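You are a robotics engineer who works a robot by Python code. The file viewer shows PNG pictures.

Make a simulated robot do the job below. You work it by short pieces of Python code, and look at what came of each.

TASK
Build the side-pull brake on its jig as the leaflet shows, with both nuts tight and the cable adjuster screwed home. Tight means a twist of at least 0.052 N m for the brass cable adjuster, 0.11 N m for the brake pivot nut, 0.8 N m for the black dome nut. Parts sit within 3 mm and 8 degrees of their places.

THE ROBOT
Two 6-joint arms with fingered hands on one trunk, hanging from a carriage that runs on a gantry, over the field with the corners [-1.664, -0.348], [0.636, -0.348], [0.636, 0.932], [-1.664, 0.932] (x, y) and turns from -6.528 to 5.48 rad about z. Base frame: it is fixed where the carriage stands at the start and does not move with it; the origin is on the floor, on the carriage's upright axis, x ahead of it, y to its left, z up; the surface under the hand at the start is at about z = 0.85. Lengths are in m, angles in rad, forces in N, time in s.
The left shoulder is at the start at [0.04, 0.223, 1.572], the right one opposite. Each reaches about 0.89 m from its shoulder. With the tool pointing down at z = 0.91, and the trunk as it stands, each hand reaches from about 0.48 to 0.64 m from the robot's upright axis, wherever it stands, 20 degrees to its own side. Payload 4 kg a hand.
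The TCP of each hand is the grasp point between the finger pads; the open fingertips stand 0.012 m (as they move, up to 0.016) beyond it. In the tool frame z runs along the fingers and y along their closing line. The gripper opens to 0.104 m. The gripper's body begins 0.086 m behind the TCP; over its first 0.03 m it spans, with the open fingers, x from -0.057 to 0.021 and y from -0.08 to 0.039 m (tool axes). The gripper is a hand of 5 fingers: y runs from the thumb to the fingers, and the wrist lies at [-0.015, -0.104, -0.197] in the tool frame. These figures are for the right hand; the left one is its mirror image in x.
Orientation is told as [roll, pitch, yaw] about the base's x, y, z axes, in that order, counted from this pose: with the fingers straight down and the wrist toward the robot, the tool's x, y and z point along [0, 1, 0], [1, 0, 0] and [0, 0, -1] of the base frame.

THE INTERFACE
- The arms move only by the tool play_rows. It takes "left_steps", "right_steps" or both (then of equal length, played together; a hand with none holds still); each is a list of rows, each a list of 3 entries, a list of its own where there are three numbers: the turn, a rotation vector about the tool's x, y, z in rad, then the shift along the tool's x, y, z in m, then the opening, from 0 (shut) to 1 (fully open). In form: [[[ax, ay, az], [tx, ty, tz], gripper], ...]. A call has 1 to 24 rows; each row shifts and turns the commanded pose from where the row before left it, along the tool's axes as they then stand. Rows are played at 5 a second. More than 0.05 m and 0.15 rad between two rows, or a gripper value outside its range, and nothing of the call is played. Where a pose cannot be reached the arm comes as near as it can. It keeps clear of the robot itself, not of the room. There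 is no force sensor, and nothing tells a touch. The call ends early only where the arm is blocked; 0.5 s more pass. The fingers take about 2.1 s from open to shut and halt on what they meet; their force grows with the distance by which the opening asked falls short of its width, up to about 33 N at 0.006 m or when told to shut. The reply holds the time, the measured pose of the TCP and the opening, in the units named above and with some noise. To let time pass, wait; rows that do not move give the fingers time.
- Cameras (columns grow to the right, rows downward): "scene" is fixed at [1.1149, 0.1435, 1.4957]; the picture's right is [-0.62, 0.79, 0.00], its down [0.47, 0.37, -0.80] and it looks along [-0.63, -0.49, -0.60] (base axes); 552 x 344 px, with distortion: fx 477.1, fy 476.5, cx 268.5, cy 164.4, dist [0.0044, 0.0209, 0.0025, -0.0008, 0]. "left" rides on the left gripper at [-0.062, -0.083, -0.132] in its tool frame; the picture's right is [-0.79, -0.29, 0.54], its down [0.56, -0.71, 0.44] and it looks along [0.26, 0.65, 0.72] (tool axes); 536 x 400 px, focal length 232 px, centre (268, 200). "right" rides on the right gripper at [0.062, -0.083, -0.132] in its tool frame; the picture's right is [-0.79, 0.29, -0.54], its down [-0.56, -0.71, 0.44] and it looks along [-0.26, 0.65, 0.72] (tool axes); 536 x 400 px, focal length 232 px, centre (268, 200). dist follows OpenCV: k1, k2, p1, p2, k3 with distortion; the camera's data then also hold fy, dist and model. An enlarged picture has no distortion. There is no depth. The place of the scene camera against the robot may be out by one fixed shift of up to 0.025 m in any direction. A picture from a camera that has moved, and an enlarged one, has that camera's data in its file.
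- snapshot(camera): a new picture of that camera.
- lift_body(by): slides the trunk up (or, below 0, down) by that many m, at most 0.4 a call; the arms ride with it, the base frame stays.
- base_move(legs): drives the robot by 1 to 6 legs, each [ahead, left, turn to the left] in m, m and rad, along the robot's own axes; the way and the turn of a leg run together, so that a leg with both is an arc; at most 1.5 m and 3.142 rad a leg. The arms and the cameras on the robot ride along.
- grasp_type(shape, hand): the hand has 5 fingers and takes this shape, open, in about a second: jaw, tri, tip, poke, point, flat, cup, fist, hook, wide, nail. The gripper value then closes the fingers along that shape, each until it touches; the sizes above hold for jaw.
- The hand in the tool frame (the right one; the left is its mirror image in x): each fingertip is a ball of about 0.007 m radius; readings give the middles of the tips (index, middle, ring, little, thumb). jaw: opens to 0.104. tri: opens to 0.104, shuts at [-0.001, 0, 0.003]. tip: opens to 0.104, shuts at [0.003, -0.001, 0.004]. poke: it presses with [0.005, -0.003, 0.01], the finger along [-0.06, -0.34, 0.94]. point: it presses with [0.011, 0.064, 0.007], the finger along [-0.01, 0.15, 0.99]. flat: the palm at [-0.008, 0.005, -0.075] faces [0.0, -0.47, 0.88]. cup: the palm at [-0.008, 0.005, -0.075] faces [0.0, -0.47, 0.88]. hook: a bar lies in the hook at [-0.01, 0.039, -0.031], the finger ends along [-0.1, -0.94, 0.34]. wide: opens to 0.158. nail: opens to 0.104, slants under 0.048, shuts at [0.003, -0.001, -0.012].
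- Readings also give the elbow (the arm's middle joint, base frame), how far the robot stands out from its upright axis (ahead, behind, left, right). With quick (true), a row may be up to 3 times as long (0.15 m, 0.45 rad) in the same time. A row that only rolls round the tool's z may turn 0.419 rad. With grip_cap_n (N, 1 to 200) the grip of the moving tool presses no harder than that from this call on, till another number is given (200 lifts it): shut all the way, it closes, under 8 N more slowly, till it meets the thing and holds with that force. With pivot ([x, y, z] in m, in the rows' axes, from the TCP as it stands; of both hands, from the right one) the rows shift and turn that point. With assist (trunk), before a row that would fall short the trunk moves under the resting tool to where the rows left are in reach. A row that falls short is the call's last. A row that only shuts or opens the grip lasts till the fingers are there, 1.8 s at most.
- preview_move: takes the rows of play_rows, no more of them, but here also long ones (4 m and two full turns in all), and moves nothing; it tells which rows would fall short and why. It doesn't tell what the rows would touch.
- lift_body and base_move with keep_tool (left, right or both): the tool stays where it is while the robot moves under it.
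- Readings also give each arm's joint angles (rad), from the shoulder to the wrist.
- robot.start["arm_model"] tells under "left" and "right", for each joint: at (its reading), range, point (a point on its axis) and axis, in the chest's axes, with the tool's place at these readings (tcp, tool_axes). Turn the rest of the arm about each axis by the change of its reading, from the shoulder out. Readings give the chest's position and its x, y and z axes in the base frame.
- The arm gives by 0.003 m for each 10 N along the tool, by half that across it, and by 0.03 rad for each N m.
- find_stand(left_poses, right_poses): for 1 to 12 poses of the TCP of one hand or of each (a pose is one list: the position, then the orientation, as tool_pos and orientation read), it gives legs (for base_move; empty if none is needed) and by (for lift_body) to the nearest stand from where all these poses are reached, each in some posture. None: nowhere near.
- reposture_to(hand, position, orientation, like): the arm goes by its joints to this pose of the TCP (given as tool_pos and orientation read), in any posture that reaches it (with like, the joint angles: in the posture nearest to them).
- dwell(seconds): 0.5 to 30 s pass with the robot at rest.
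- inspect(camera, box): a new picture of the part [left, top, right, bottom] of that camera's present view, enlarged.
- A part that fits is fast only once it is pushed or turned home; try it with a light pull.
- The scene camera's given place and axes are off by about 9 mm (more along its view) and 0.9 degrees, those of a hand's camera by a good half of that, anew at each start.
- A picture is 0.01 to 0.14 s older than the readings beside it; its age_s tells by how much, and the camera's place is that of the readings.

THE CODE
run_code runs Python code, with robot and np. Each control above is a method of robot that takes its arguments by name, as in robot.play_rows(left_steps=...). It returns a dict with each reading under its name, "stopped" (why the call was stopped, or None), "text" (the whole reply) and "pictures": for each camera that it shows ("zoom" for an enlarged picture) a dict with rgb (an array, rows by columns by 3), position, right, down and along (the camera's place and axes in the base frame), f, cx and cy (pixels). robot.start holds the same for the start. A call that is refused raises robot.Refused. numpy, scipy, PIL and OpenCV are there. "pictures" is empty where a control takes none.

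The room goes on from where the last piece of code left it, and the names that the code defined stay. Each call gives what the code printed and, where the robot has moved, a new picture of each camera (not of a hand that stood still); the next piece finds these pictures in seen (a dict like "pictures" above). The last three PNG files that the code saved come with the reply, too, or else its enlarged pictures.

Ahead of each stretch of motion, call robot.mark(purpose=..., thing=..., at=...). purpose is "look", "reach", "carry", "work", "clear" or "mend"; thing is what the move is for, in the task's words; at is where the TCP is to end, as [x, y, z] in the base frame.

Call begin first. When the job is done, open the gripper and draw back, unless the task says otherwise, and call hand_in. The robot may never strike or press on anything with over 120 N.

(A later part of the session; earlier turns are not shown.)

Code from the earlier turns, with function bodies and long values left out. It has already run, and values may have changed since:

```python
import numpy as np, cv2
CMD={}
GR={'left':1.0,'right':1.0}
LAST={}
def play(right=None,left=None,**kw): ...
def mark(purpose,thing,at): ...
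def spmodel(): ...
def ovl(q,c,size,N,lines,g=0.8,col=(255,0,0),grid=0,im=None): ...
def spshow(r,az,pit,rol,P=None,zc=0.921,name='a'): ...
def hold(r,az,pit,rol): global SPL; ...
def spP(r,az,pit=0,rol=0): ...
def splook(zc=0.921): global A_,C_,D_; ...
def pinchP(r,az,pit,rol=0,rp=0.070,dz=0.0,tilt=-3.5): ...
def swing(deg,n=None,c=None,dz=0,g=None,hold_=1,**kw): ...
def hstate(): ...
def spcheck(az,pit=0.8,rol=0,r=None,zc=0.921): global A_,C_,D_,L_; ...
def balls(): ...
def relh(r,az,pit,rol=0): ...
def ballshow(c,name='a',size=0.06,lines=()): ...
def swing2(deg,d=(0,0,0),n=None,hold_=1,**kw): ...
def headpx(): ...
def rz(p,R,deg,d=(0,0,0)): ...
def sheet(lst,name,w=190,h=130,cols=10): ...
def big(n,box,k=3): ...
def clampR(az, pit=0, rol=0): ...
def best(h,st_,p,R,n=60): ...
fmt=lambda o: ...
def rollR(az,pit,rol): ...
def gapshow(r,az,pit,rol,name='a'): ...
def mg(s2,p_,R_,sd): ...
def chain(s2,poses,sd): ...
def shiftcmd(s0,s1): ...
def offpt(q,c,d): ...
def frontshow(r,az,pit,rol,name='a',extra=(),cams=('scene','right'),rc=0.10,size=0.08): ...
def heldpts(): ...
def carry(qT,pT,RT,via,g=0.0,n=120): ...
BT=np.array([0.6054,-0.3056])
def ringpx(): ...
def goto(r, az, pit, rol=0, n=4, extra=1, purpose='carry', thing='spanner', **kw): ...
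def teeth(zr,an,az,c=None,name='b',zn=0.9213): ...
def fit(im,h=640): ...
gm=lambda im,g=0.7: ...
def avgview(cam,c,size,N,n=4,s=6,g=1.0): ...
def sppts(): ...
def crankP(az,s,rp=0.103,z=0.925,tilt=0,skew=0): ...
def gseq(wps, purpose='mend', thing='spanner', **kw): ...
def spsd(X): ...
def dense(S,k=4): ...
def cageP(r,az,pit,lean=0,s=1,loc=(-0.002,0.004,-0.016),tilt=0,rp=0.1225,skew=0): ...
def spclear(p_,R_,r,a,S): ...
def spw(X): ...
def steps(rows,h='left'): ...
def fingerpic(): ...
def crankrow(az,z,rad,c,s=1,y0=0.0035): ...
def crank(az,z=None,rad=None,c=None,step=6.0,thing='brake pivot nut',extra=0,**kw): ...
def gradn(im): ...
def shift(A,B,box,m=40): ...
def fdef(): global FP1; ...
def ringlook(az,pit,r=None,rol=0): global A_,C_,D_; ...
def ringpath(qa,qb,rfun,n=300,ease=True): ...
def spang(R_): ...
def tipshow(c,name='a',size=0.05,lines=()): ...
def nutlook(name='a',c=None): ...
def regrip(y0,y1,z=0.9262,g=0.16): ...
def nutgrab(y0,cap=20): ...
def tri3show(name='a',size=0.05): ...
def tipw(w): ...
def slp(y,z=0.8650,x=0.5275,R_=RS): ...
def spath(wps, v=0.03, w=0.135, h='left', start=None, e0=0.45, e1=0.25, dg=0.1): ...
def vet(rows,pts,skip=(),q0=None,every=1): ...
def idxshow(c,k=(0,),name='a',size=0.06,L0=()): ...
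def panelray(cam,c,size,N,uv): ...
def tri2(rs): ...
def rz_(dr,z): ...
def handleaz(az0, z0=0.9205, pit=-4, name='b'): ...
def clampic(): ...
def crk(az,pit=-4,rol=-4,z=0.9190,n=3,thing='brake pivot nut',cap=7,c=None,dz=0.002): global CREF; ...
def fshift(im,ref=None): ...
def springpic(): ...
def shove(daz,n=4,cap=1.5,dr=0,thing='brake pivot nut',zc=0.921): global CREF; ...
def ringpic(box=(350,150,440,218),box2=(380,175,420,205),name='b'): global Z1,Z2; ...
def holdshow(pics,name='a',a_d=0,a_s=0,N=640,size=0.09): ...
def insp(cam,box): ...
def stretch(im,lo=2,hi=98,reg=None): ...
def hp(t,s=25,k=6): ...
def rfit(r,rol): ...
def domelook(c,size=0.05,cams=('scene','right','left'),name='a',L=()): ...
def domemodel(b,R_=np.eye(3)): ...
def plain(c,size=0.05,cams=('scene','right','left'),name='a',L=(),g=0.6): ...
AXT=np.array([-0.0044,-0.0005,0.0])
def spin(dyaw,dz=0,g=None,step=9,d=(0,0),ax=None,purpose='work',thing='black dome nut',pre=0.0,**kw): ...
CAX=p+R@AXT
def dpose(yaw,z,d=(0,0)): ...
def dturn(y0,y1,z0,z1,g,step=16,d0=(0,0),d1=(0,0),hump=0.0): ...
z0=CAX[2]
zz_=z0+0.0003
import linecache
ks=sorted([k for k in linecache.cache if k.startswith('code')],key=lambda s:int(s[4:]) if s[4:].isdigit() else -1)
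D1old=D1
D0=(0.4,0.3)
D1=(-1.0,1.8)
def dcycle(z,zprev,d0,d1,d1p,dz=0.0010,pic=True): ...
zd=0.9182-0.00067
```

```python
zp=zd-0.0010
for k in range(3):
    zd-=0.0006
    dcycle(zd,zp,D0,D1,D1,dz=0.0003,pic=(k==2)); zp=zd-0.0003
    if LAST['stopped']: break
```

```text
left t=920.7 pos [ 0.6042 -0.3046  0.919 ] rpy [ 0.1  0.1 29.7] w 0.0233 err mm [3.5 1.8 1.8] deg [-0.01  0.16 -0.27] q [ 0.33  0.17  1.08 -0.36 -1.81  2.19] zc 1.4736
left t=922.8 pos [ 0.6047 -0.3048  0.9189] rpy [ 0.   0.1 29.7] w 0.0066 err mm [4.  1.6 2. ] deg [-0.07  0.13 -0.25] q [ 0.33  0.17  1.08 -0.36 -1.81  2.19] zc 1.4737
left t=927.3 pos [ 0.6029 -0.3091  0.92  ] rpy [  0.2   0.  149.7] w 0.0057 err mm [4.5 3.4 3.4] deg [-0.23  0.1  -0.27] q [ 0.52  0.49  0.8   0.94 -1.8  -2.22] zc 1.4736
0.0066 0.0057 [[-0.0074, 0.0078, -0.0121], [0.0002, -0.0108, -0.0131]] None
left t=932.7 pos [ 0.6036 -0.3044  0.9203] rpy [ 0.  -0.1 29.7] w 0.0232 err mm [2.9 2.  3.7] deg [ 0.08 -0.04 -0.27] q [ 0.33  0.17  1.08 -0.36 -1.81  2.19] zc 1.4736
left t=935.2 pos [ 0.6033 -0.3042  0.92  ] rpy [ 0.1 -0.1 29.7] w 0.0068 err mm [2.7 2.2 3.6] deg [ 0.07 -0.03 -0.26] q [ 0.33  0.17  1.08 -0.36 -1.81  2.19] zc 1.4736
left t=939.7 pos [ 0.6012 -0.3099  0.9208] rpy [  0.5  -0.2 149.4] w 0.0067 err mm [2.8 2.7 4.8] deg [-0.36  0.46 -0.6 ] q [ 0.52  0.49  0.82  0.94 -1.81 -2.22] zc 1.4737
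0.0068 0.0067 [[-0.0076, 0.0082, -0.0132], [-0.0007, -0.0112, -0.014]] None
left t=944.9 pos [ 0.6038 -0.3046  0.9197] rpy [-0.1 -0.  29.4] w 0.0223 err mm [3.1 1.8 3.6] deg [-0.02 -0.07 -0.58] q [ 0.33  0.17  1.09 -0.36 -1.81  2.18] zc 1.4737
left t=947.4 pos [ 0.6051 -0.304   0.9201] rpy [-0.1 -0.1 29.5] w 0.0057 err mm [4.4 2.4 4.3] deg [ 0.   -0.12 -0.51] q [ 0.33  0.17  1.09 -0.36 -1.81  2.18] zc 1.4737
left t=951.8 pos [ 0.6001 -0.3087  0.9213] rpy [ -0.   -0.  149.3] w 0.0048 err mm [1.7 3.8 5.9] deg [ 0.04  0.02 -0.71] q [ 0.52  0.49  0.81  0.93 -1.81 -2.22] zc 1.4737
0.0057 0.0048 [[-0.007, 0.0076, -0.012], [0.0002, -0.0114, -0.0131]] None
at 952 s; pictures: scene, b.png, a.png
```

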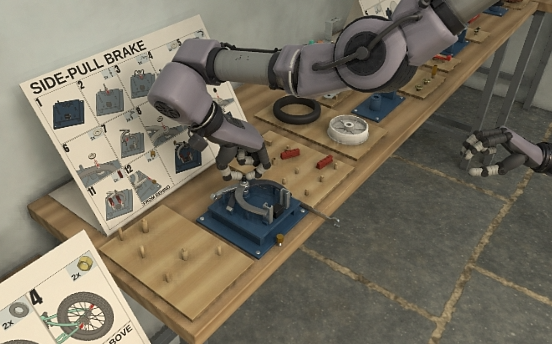

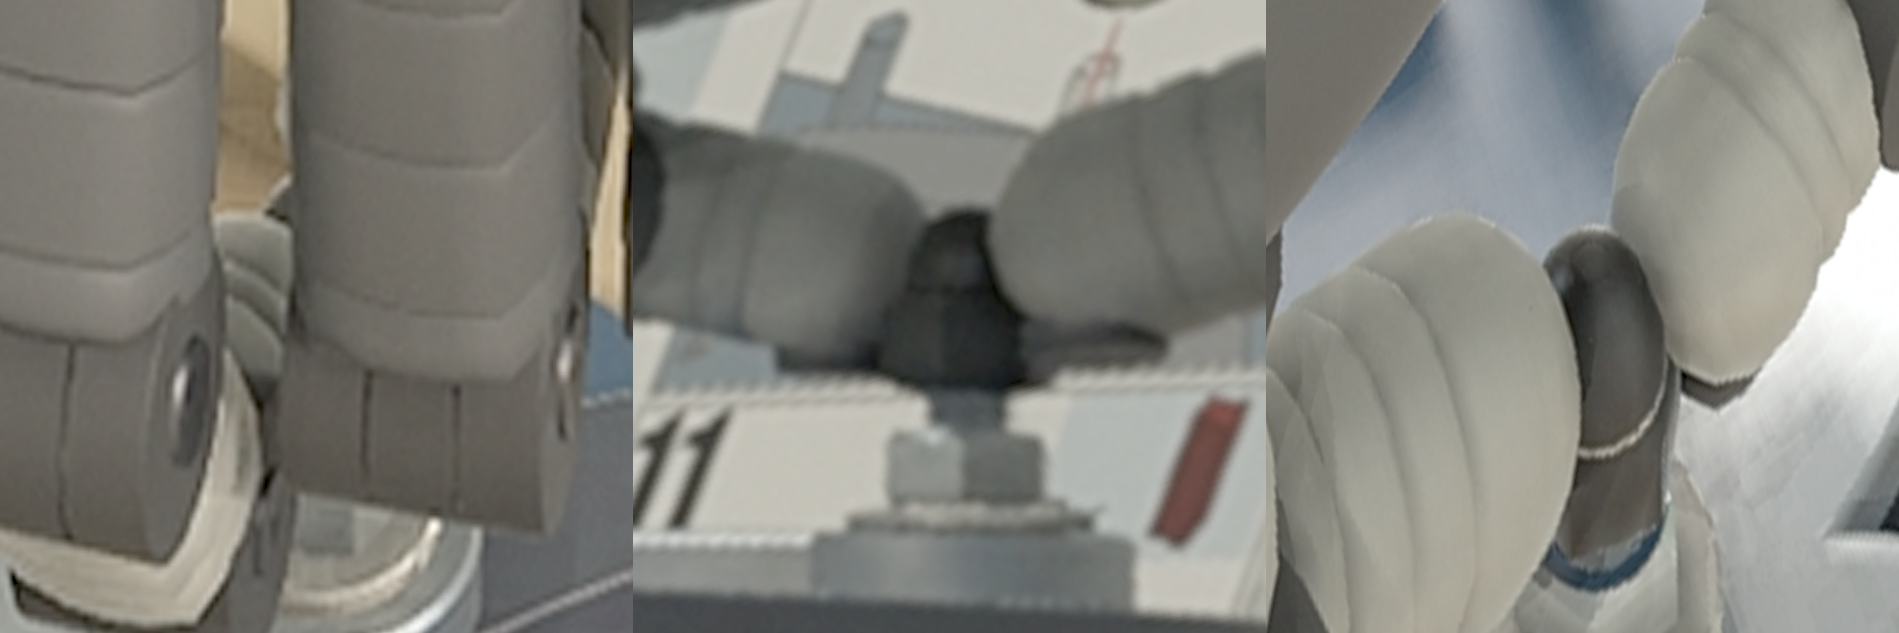

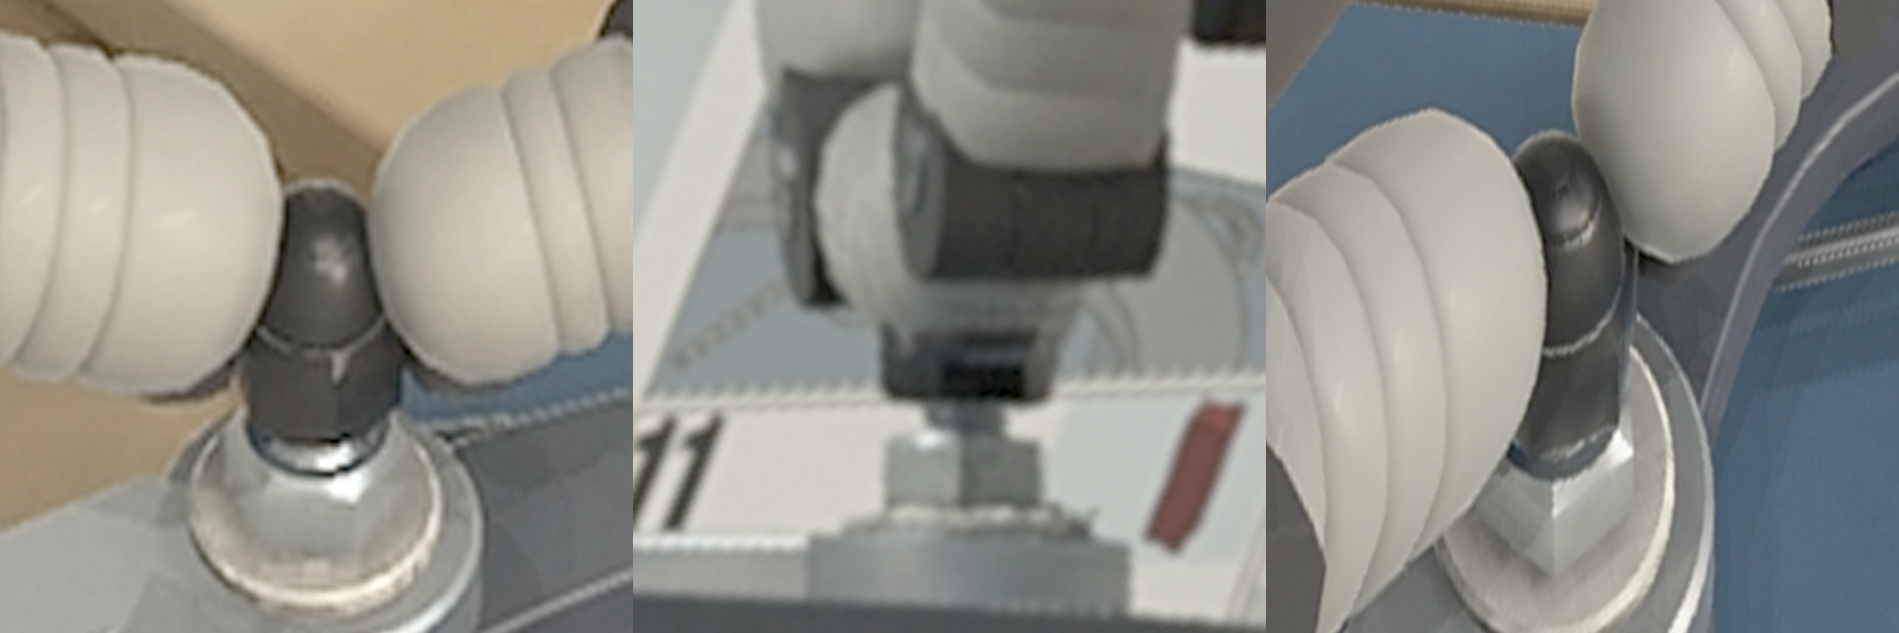

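```python
zd-=0.0016
dcycle(zd,zp,D0,D1,D1,dz=0.0008,pic=False); zp=zd-0.0008
zd-=0.0005
dcycle(zd,zp,D0,D1,D1,dz=0.0006,pic=True); zp=zd-0.0006
print(zd)
```

```text
left t=957.3 pos [ 0.604  -0.304   0.9182] rpy [-0.3  0.1 29.6] w 0.0215 err mm [3.3 2.4 3.7] deg [-0.26 -0.06 -0.44] q [ 0.32  0.17  1.09 -0.36 -1.8   2.19] zc 1.4736
left t=959.5 pos [ 0.6039 -0.3045  0.9187] rpy [-0.2 -0.  29.6] w 0.009 err mm [3.2 2.  4.6] deg [-0.21 -0.13 -0.41] q [ 0.32  0.17  1.09 -0.36 -1.8   2.19] zc 1.4737
left t=963.9 pos [ 0.6023 -0.3088  0.9201] rpy [  0.2   0.1 149.4] w 0.008 err mm [3.9 3.7 6.8] deg [-0.23  0.02 -0.63] q [ 0.52  0.49  0.81  0.94 -1.8  -2.22] zc 1.4736
0.009 0.008 [[-0.0072, 0.0092, -0.0128], [-0.0012, -0.0124, -0.0129]] None
left t=969.0 pos [ 0.605  -0.3031  0.92  ] rpy [-0.3 -0.2 29.4] w 0.0226 err mm [4.3 3.3 6.1] deg [-0.2  -0.3  -0.58] q [ 0.32  0.17  1.1  -0.36 -1.81  2.19] zc 1.4736
left t=971.5 pos [ 0.6056 -0.3029  0.9183] rpy [-0.2 -0.2 29.3] w 0.0067 err mm [5.  3.5 4.6] deg [-0.08 -0.23 -0.67] q [ 0.32  0.17  1.09 -0.36 -1.8   2.18] zc 1.4736
left t=976.1 pos [ 0.6006 -0.3094  0.9203] rpy [  0.3  -0.  149.1] w 0.0069 err mm [2.1 3.1 7.2] deg [-0.22  0.13 -0.94] q [ 0.52  0.49  0.81  0.93 -1.81 -2.22] zc 1.4736
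0.0067 0.0069 [[-0.0077, 0.0082, -0.0119], [-0.0014, -0.0134, -0.0124]] None
0.9136299999999999
at 976 s; pictures: scene, b.png, a.png
```

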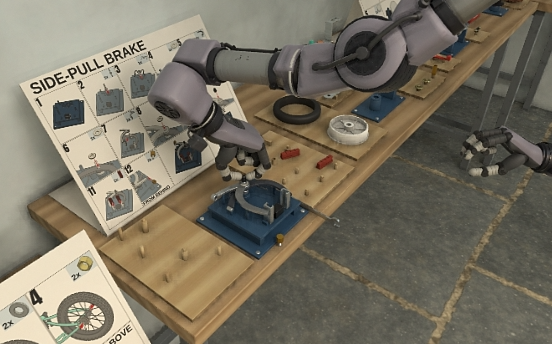

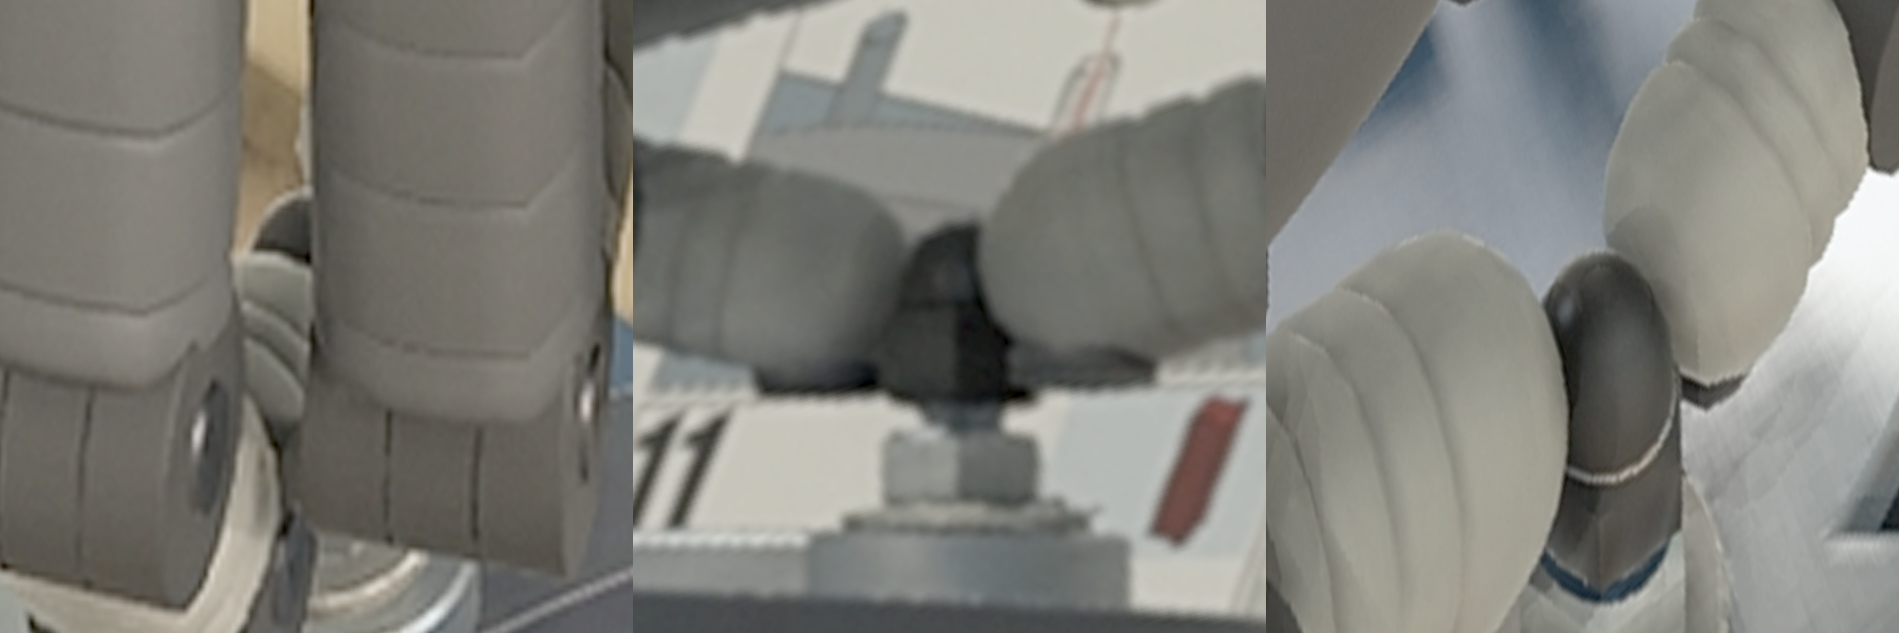

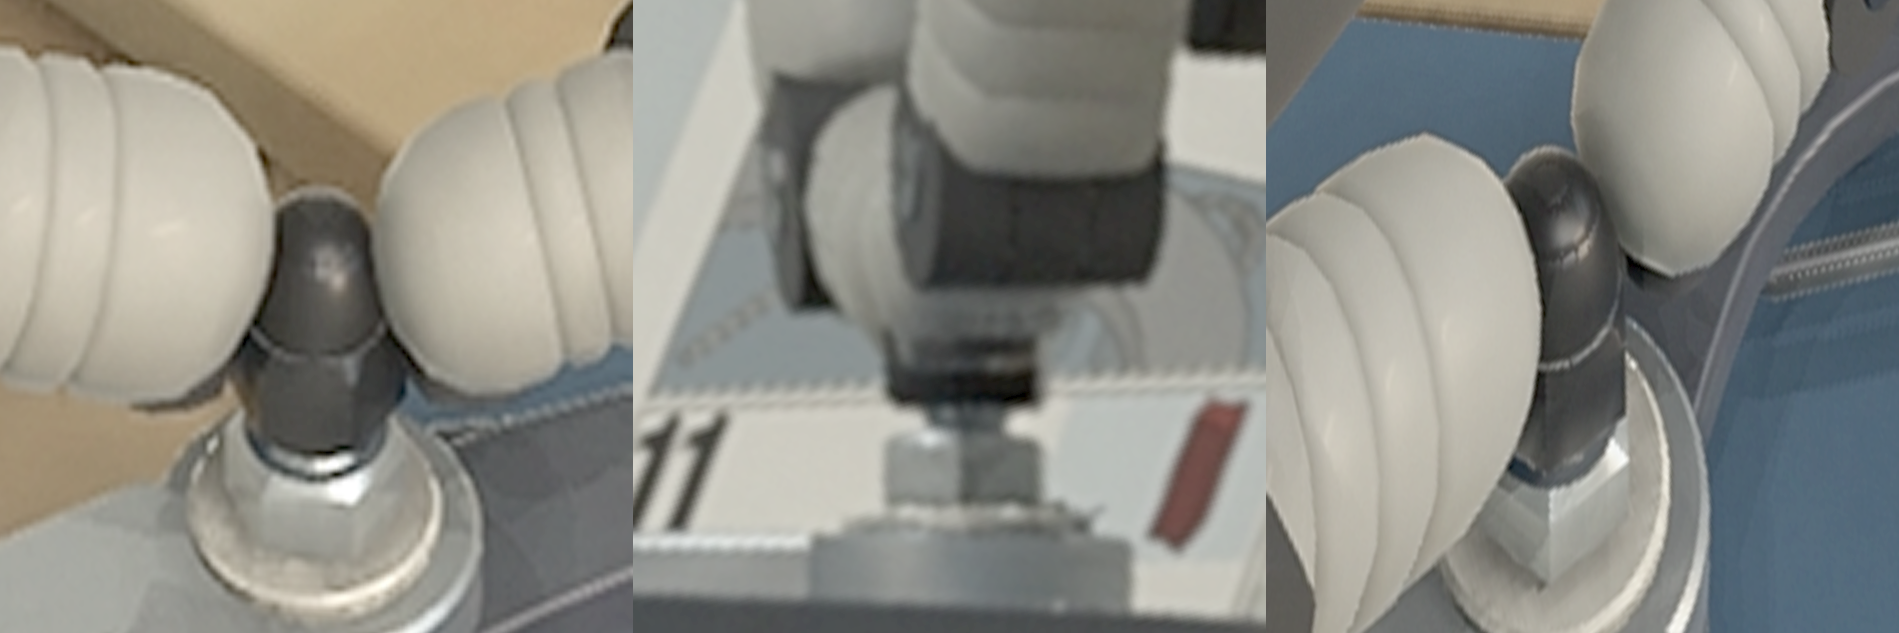

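```python
z=zd
mark('work','black dome nut',dpose(30,z,D0)[0])
rows=[(*dpose(-210,zp+0.001,D1),0.12),(*dpose(-210,zp+0.0012,D1),0.22),(*dpose(-210,zp+0.0014,D1),0.22)]+dturn(-210,30,zp+0.0014,z+0.0003,0.22,d0=D1,d1=D0)
play(left=rows,grip_cap_n=5)
plain(np.r_[BT,0.926],0.03,cams=('scene','right','left'),name='b')
```

```text
left t=981.3 pos [ 0.6049 -0.3041  0.9206] rpy [-0.4  0.2 29.3] w 0.0239 err mm [4.3 2.3 6.6] deg [-0.49 -0.03 -0.69] q [ 0.32  0.17  1.1  -0.36 -1.8   2.18] zc 1.4736
at 981 s; pictures: scene, left, b.png
```

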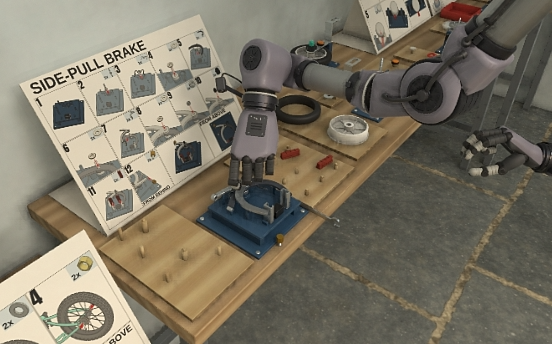

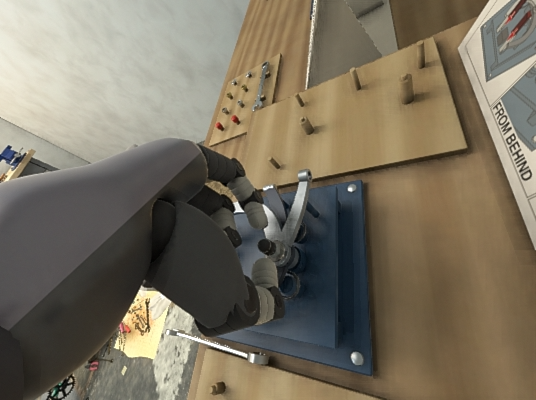

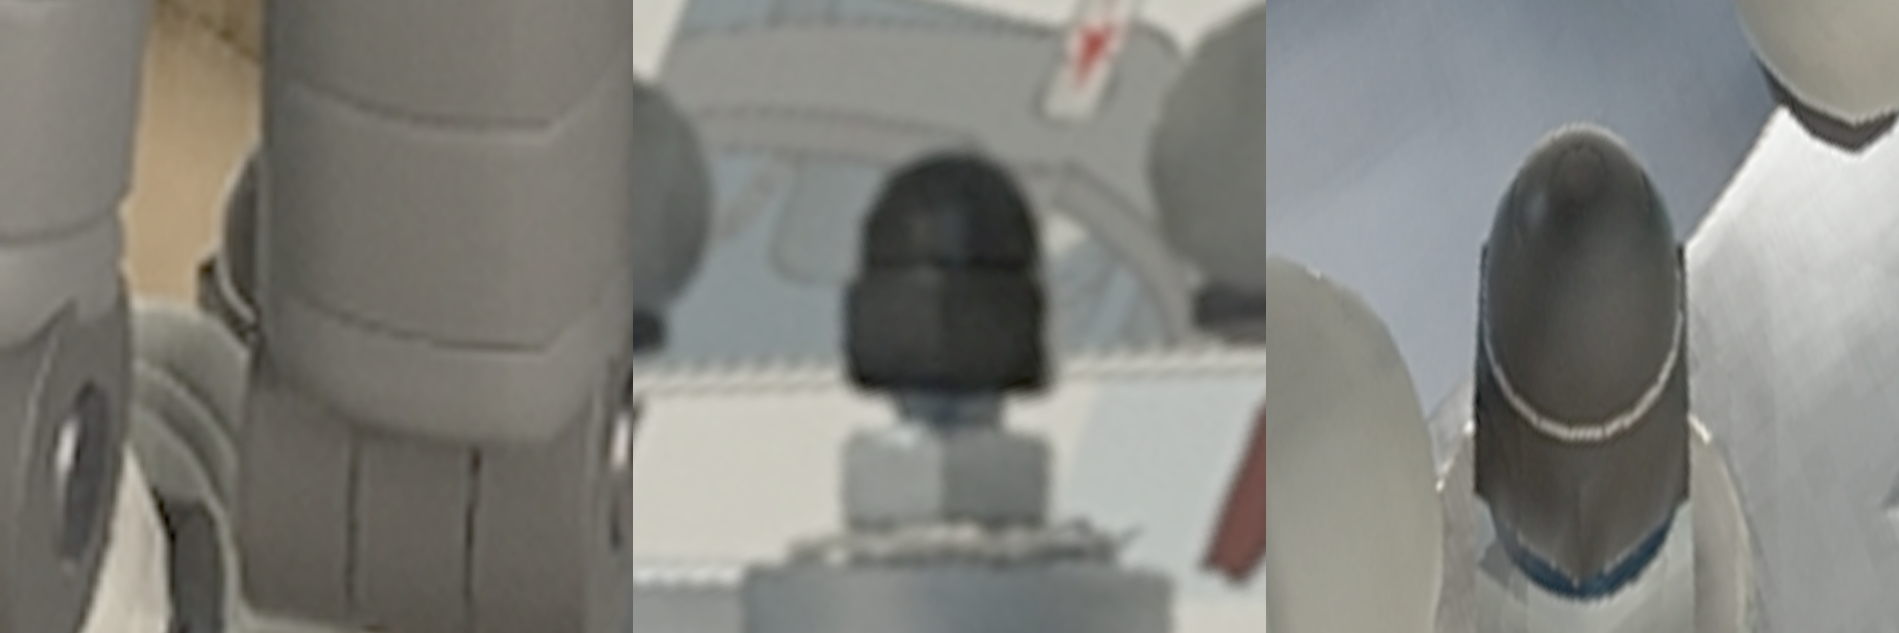

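```python
zd=0.9118; D0=(-0.2,0.0)
mark('work','black dome nut',dpose(-60,zd,D0)[0])
play(left=[(*dpose(30,zd+0.0005,D0),0.12)]+[(*dpose(30,zd,D0),0.0)]*3,grip_cap_n=12)
print(LAST['left_width'],[LAST['left_fingertips'][i] for i in (0,4)])
plain(np.r_[BT,0.926],0.03,cams=('scene','right','left'),name='b')
play(left=dturn(30,-60,zd,zd-0.0003,0.0,step=12,d0=D0,d1=(-0.5,0.6)),grip_cap_n=12)
print(LAST['left_width'],[LAST['left_fingertips'][i] for i in (0,4)])
plain(np.r_[BT,0.926],0.03,cams=('scene','right','left'))
```

```text
left t=983.4 pos [ 0.6044 -0.3038  0.9183] rpy [-0.2  0.1 29.2] w 0.0067 err mm [4.4 2.9 6.5] deg [-0.23 -0.01 -0.75] q [ 0.32  0.17  1.09 -0.36 -1.8   2.18] zc 1.4736
0.0067 [[-0.0076, 0.0078, -0.0116], [0.0001, -0.012, -0.0136]]
left t=985.8 pos [ 0.6126 -0.3076  0.9198] rpy [  0.2  -0.3 -61.1] w 0.0013 err mm [7.  0.8 8.3] deg [-0.16 -0.33 -1.12] q [-0.14  0.35  1.6  -0.14 -1.    0.89] zc 1.472
0.0013 [[-0.0055, 0.0062, -0.0116], [-0.0014, -0.0037, -0.0164]]
at 986 s; pictures: scene, left, b.png, a.png
```

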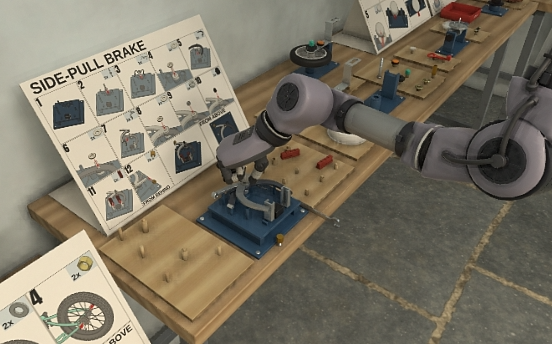

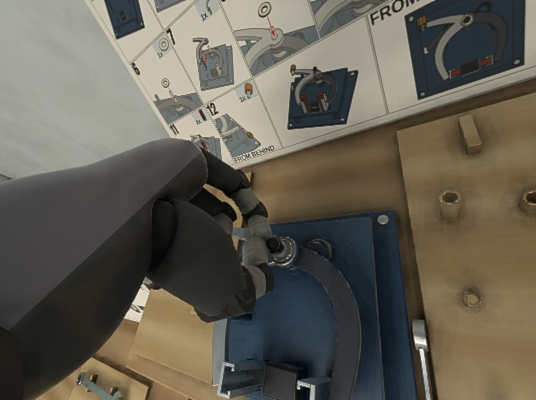

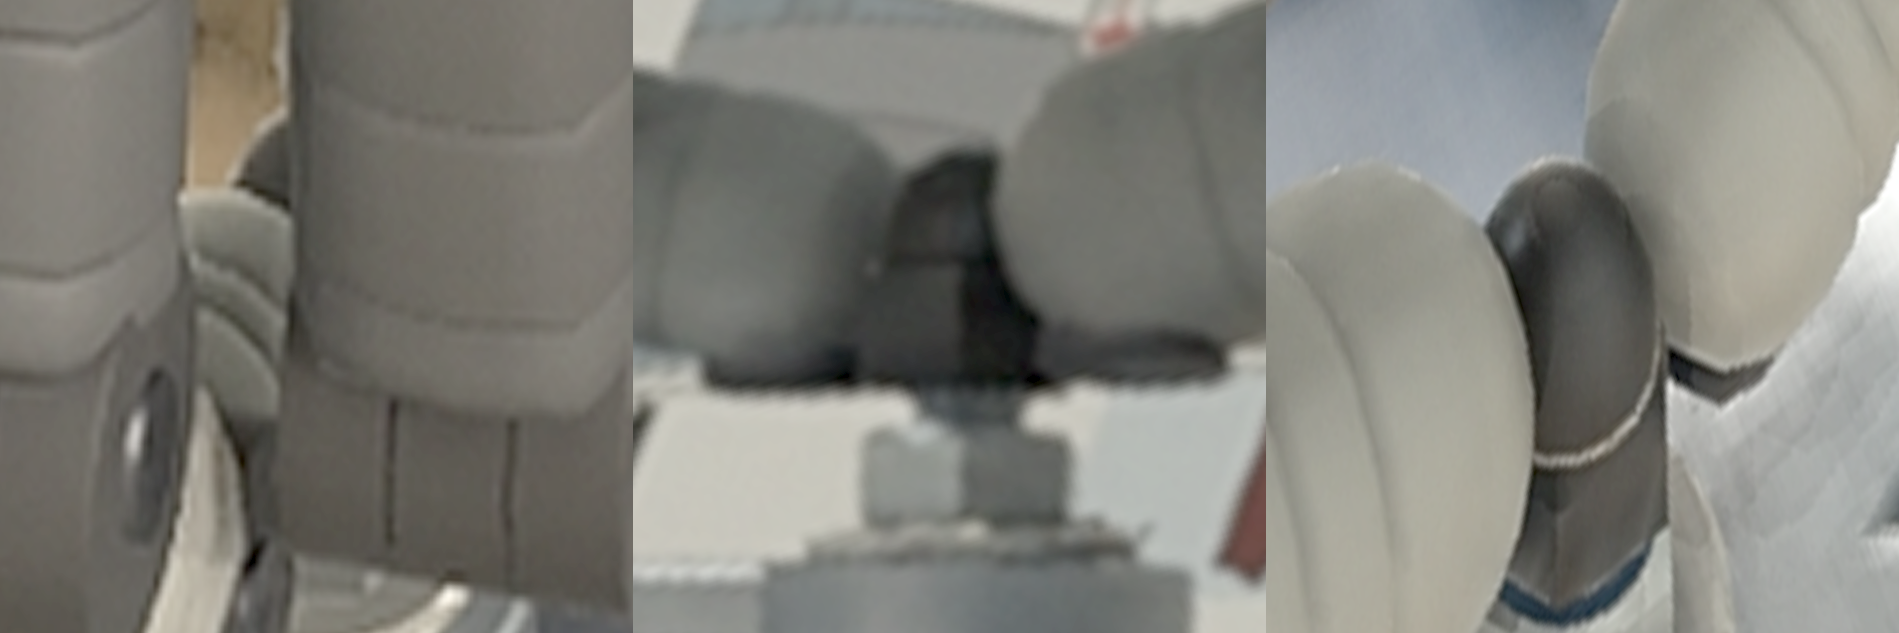

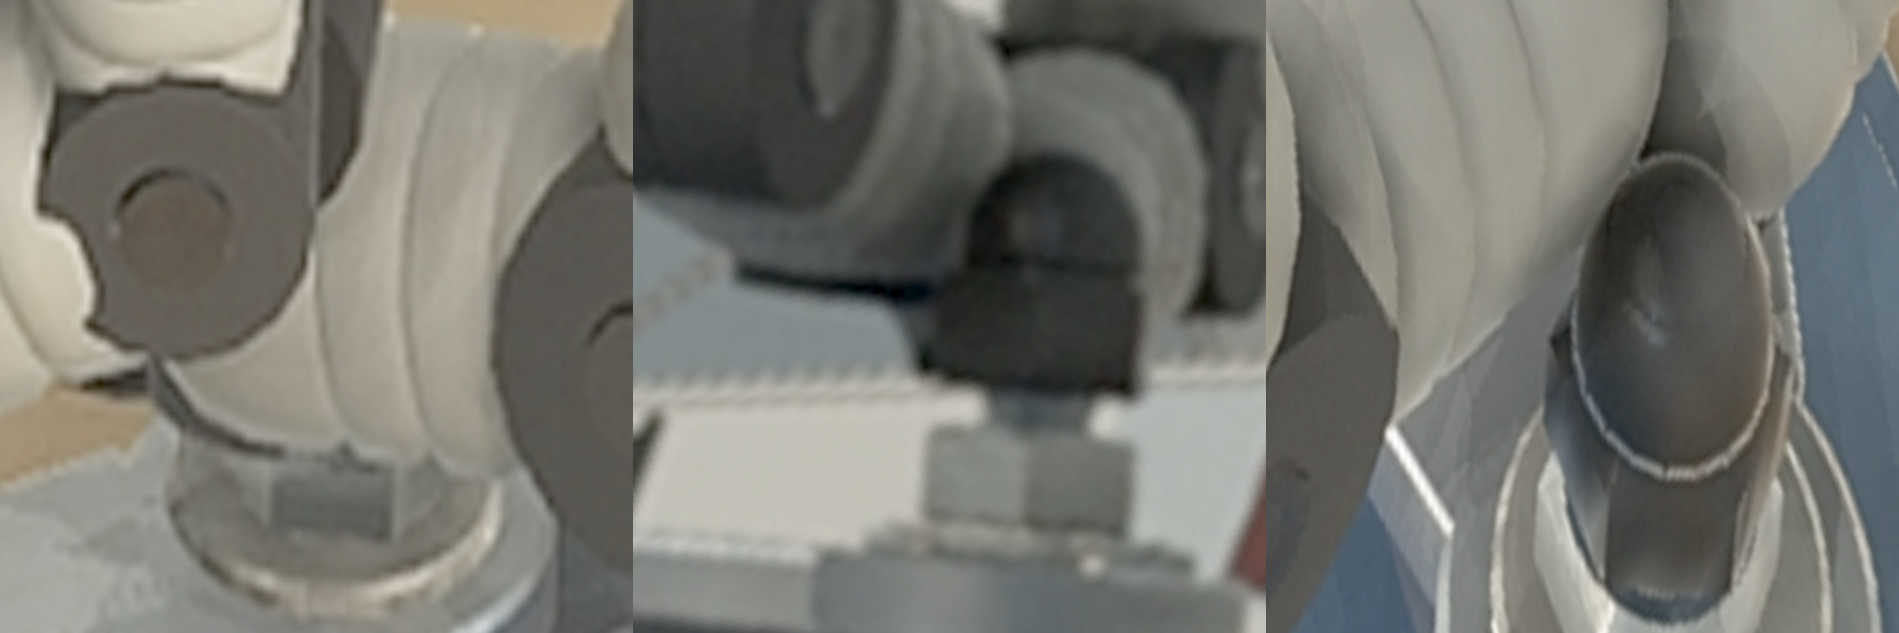

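```python
p,R=CMD['left']
mark('clear','black dome nut',p+np.array([0.003,0.003,0.03]))
play(left=[(p+np.array([0.002,0.002,0.001]),R,0.08),(p+np.array([0.003,0.003,0.005]),R,0.18),(p+np.array([0.003,0.003,0.016]),R,0.25),(p+np.array([0.003,0.003,0.03]),R,0.25)],grip_cap_n=5)
plain(np.r_[BT,0.926],0.03,cams=('scene','right','left'))
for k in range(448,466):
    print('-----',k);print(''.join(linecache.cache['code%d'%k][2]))
```

```text
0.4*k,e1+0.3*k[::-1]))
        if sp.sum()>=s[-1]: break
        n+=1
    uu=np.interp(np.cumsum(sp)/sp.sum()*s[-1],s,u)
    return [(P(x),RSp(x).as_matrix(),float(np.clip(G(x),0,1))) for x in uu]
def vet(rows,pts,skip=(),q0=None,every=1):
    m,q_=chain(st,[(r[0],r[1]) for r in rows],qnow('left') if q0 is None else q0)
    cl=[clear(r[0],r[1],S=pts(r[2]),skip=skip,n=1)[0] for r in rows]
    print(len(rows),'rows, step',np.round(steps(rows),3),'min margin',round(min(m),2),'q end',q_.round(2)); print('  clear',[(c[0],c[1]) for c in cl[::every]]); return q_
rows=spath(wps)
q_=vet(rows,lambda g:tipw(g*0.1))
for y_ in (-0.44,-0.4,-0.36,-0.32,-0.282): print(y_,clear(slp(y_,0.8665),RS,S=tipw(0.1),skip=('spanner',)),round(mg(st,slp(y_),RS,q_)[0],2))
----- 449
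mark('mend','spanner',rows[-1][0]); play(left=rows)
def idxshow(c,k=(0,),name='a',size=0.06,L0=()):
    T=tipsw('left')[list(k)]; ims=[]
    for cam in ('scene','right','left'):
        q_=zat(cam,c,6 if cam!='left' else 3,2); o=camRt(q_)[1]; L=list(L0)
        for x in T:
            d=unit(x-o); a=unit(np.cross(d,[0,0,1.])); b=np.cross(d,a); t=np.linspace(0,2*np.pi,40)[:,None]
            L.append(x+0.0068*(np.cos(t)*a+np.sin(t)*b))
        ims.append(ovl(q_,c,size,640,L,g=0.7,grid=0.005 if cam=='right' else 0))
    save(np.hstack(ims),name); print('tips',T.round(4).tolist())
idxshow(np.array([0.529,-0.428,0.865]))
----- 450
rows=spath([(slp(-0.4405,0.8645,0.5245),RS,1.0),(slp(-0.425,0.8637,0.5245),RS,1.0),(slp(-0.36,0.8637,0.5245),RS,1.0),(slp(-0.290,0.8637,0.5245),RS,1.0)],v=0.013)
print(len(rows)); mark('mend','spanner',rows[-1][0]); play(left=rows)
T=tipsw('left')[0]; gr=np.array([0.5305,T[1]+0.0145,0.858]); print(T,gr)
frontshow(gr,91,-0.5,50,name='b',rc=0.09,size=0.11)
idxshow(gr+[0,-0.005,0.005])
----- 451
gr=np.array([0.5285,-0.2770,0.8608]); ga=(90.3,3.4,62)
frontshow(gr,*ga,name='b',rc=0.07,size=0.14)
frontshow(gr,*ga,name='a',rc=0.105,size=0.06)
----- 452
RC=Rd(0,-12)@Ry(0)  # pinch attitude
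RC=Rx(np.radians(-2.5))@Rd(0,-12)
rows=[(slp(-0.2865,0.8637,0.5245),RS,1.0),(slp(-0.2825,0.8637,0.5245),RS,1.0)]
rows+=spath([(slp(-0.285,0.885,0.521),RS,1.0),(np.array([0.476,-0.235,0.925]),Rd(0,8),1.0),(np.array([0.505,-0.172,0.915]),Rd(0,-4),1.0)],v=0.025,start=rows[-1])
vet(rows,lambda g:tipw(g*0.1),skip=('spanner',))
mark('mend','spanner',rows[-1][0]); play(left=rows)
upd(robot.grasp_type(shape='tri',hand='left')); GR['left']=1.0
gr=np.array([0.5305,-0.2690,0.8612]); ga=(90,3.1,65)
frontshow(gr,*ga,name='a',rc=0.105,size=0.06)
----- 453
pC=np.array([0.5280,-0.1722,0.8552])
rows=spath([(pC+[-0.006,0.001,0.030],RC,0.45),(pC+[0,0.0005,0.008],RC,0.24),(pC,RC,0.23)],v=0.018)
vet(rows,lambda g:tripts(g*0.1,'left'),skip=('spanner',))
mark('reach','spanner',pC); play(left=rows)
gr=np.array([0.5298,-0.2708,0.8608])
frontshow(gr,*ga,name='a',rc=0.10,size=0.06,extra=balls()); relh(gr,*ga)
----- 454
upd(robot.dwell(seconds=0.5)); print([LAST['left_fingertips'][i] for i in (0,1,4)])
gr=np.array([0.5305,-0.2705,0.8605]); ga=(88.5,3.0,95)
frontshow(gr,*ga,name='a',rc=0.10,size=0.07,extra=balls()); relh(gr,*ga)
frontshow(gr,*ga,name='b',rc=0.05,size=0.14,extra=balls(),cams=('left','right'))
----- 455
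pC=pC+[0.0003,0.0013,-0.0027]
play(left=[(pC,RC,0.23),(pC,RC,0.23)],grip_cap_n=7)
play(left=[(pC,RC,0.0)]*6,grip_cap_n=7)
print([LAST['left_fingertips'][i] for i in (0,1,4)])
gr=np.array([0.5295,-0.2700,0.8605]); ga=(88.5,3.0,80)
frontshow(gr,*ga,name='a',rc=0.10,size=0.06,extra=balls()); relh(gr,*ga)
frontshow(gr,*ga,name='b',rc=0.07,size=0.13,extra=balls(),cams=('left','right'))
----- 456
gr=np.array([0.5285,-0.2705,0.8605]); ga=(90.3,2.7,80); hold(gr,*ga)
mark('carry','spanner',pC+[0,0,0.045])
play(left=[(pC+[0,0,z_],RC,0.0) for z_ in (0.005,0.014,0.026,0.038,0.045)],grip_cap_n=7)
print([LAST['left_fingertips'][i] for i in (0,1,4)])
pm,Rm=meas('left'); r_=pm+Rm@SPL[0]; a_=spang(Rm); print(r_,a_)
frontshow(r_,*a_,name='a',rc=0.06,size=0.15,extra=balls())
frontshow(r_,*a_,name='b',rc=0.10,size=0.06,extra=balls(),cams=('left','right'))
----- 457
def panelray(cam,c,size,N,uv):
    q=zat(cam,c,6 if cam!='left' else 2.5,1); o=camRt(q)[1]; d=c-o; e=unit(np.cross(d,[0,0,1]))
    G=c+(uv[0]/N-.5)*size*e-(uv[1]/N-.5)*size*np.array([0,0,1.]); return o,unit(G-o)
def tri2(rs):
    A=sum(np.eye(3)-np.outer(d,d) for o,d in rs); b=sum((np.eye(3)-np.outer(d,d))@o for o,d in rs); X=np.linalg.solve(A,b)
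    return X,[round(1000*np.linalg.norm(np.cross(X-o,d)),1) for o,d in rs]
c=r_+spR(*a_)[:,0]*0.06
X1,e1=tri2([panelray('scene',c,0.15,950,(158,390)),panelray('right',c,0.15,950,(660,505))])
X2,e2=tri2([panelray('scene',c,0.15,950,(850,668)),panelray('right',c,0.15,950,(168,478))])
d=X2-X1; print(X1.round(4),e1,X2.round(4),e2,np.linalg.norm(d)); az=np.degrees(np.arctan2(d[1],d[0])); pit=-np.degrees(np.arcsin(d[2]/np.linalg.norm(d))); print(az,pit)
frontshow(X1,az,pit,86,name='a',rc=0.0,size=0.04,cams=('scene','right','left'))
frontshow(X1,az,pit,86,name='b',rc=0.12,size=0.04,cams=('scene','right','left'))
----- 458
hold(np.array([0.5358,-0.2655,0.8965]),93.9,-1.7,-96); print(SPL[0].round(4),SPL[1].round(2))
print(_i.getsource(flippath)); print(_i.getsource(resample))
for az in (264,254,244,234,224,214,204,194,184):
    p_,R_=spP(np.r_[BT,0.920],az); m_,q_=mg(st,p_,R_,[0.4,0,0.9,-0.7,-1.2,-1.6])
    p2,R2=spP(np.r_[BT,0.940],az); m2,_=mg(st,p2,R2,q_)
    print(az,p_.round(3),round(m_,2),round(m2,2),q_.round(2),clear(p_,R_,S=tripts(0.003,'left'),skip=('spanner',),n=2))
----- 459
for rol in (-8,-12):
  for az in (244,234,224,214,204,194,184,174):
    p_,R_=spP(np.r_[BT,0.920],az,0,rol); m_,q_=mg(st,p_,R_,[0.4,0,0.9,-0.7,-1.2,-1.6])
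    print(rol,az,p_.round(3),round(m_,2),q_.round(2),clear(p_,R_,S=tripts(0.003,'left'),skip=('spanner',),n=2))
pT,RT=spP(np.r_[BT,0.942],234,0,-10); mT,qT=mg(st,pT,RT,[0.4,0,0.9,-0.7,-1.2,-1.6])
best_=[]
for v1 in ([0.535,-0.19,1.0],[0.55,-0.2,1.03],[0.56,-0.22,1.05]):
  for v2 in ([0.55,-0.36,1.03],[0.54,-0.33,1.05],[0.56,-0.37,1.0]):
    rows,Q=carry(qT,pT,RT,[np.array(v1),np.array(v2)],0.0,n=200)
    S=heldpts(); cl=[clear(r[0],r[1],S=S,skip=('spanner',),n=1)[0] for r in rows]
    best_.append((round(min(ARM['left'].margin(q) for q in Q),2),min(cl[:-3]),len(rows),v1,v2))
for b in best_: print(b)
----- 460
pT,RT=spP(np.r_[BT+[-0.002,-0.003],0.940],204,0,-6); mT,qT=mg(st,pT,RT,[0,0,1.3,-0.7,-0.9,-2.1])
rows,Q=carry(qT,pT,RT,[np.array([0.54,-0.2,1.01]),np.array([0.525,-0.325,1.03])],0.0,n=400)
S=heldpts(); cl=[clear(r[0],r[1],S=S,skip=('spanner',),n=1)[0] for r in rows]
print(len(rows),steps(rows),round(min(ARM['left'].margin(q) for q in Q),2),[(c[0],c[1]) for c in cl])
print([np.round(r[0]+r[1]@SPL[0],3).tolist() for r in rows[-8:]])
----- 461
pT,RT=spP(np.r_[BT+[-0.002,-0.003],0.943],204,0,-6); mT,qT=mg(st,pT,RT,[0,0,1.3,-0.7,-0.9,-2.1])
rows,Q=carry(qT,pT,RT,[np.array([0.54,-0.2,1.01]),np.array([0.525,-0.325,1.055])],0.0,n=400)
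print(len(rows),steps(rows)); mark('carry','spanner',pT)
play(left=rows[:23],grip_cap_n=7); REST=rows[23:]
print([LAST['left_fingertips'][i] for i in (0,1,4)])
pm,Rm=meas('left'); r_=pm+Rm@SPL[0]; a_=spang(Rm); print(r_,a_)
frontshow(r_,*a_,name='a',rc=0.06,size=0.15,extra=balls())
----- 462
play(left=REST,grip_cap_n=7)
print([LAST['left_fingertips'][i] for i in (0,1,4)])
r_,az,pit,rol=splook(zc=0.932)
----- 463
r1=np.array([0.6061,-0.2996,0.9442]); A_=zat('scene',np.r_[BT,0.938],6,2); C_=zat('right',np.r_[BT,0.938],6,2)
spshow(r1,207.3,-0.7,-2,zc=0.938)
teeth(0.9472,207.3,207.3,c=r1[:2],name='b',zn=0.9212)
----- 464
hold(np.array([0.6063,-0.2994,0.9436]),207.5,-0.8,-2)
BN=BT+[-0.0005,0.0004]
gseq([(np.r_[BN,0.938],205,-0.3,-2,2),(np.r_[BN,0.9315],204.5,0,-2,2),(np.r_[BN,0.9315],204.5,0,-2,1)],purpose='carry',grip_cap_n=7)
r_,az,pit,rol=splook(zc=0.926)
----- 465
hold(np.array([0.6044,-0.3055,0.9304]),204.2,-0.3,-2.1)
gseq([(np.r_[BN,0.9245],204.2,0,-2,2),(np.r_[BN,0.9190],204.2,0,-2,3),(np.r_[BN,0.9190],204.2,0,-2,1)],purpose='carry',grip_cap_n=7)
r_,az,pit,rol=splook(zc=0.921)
at 987 s; pictures: scene, left, a.png
```

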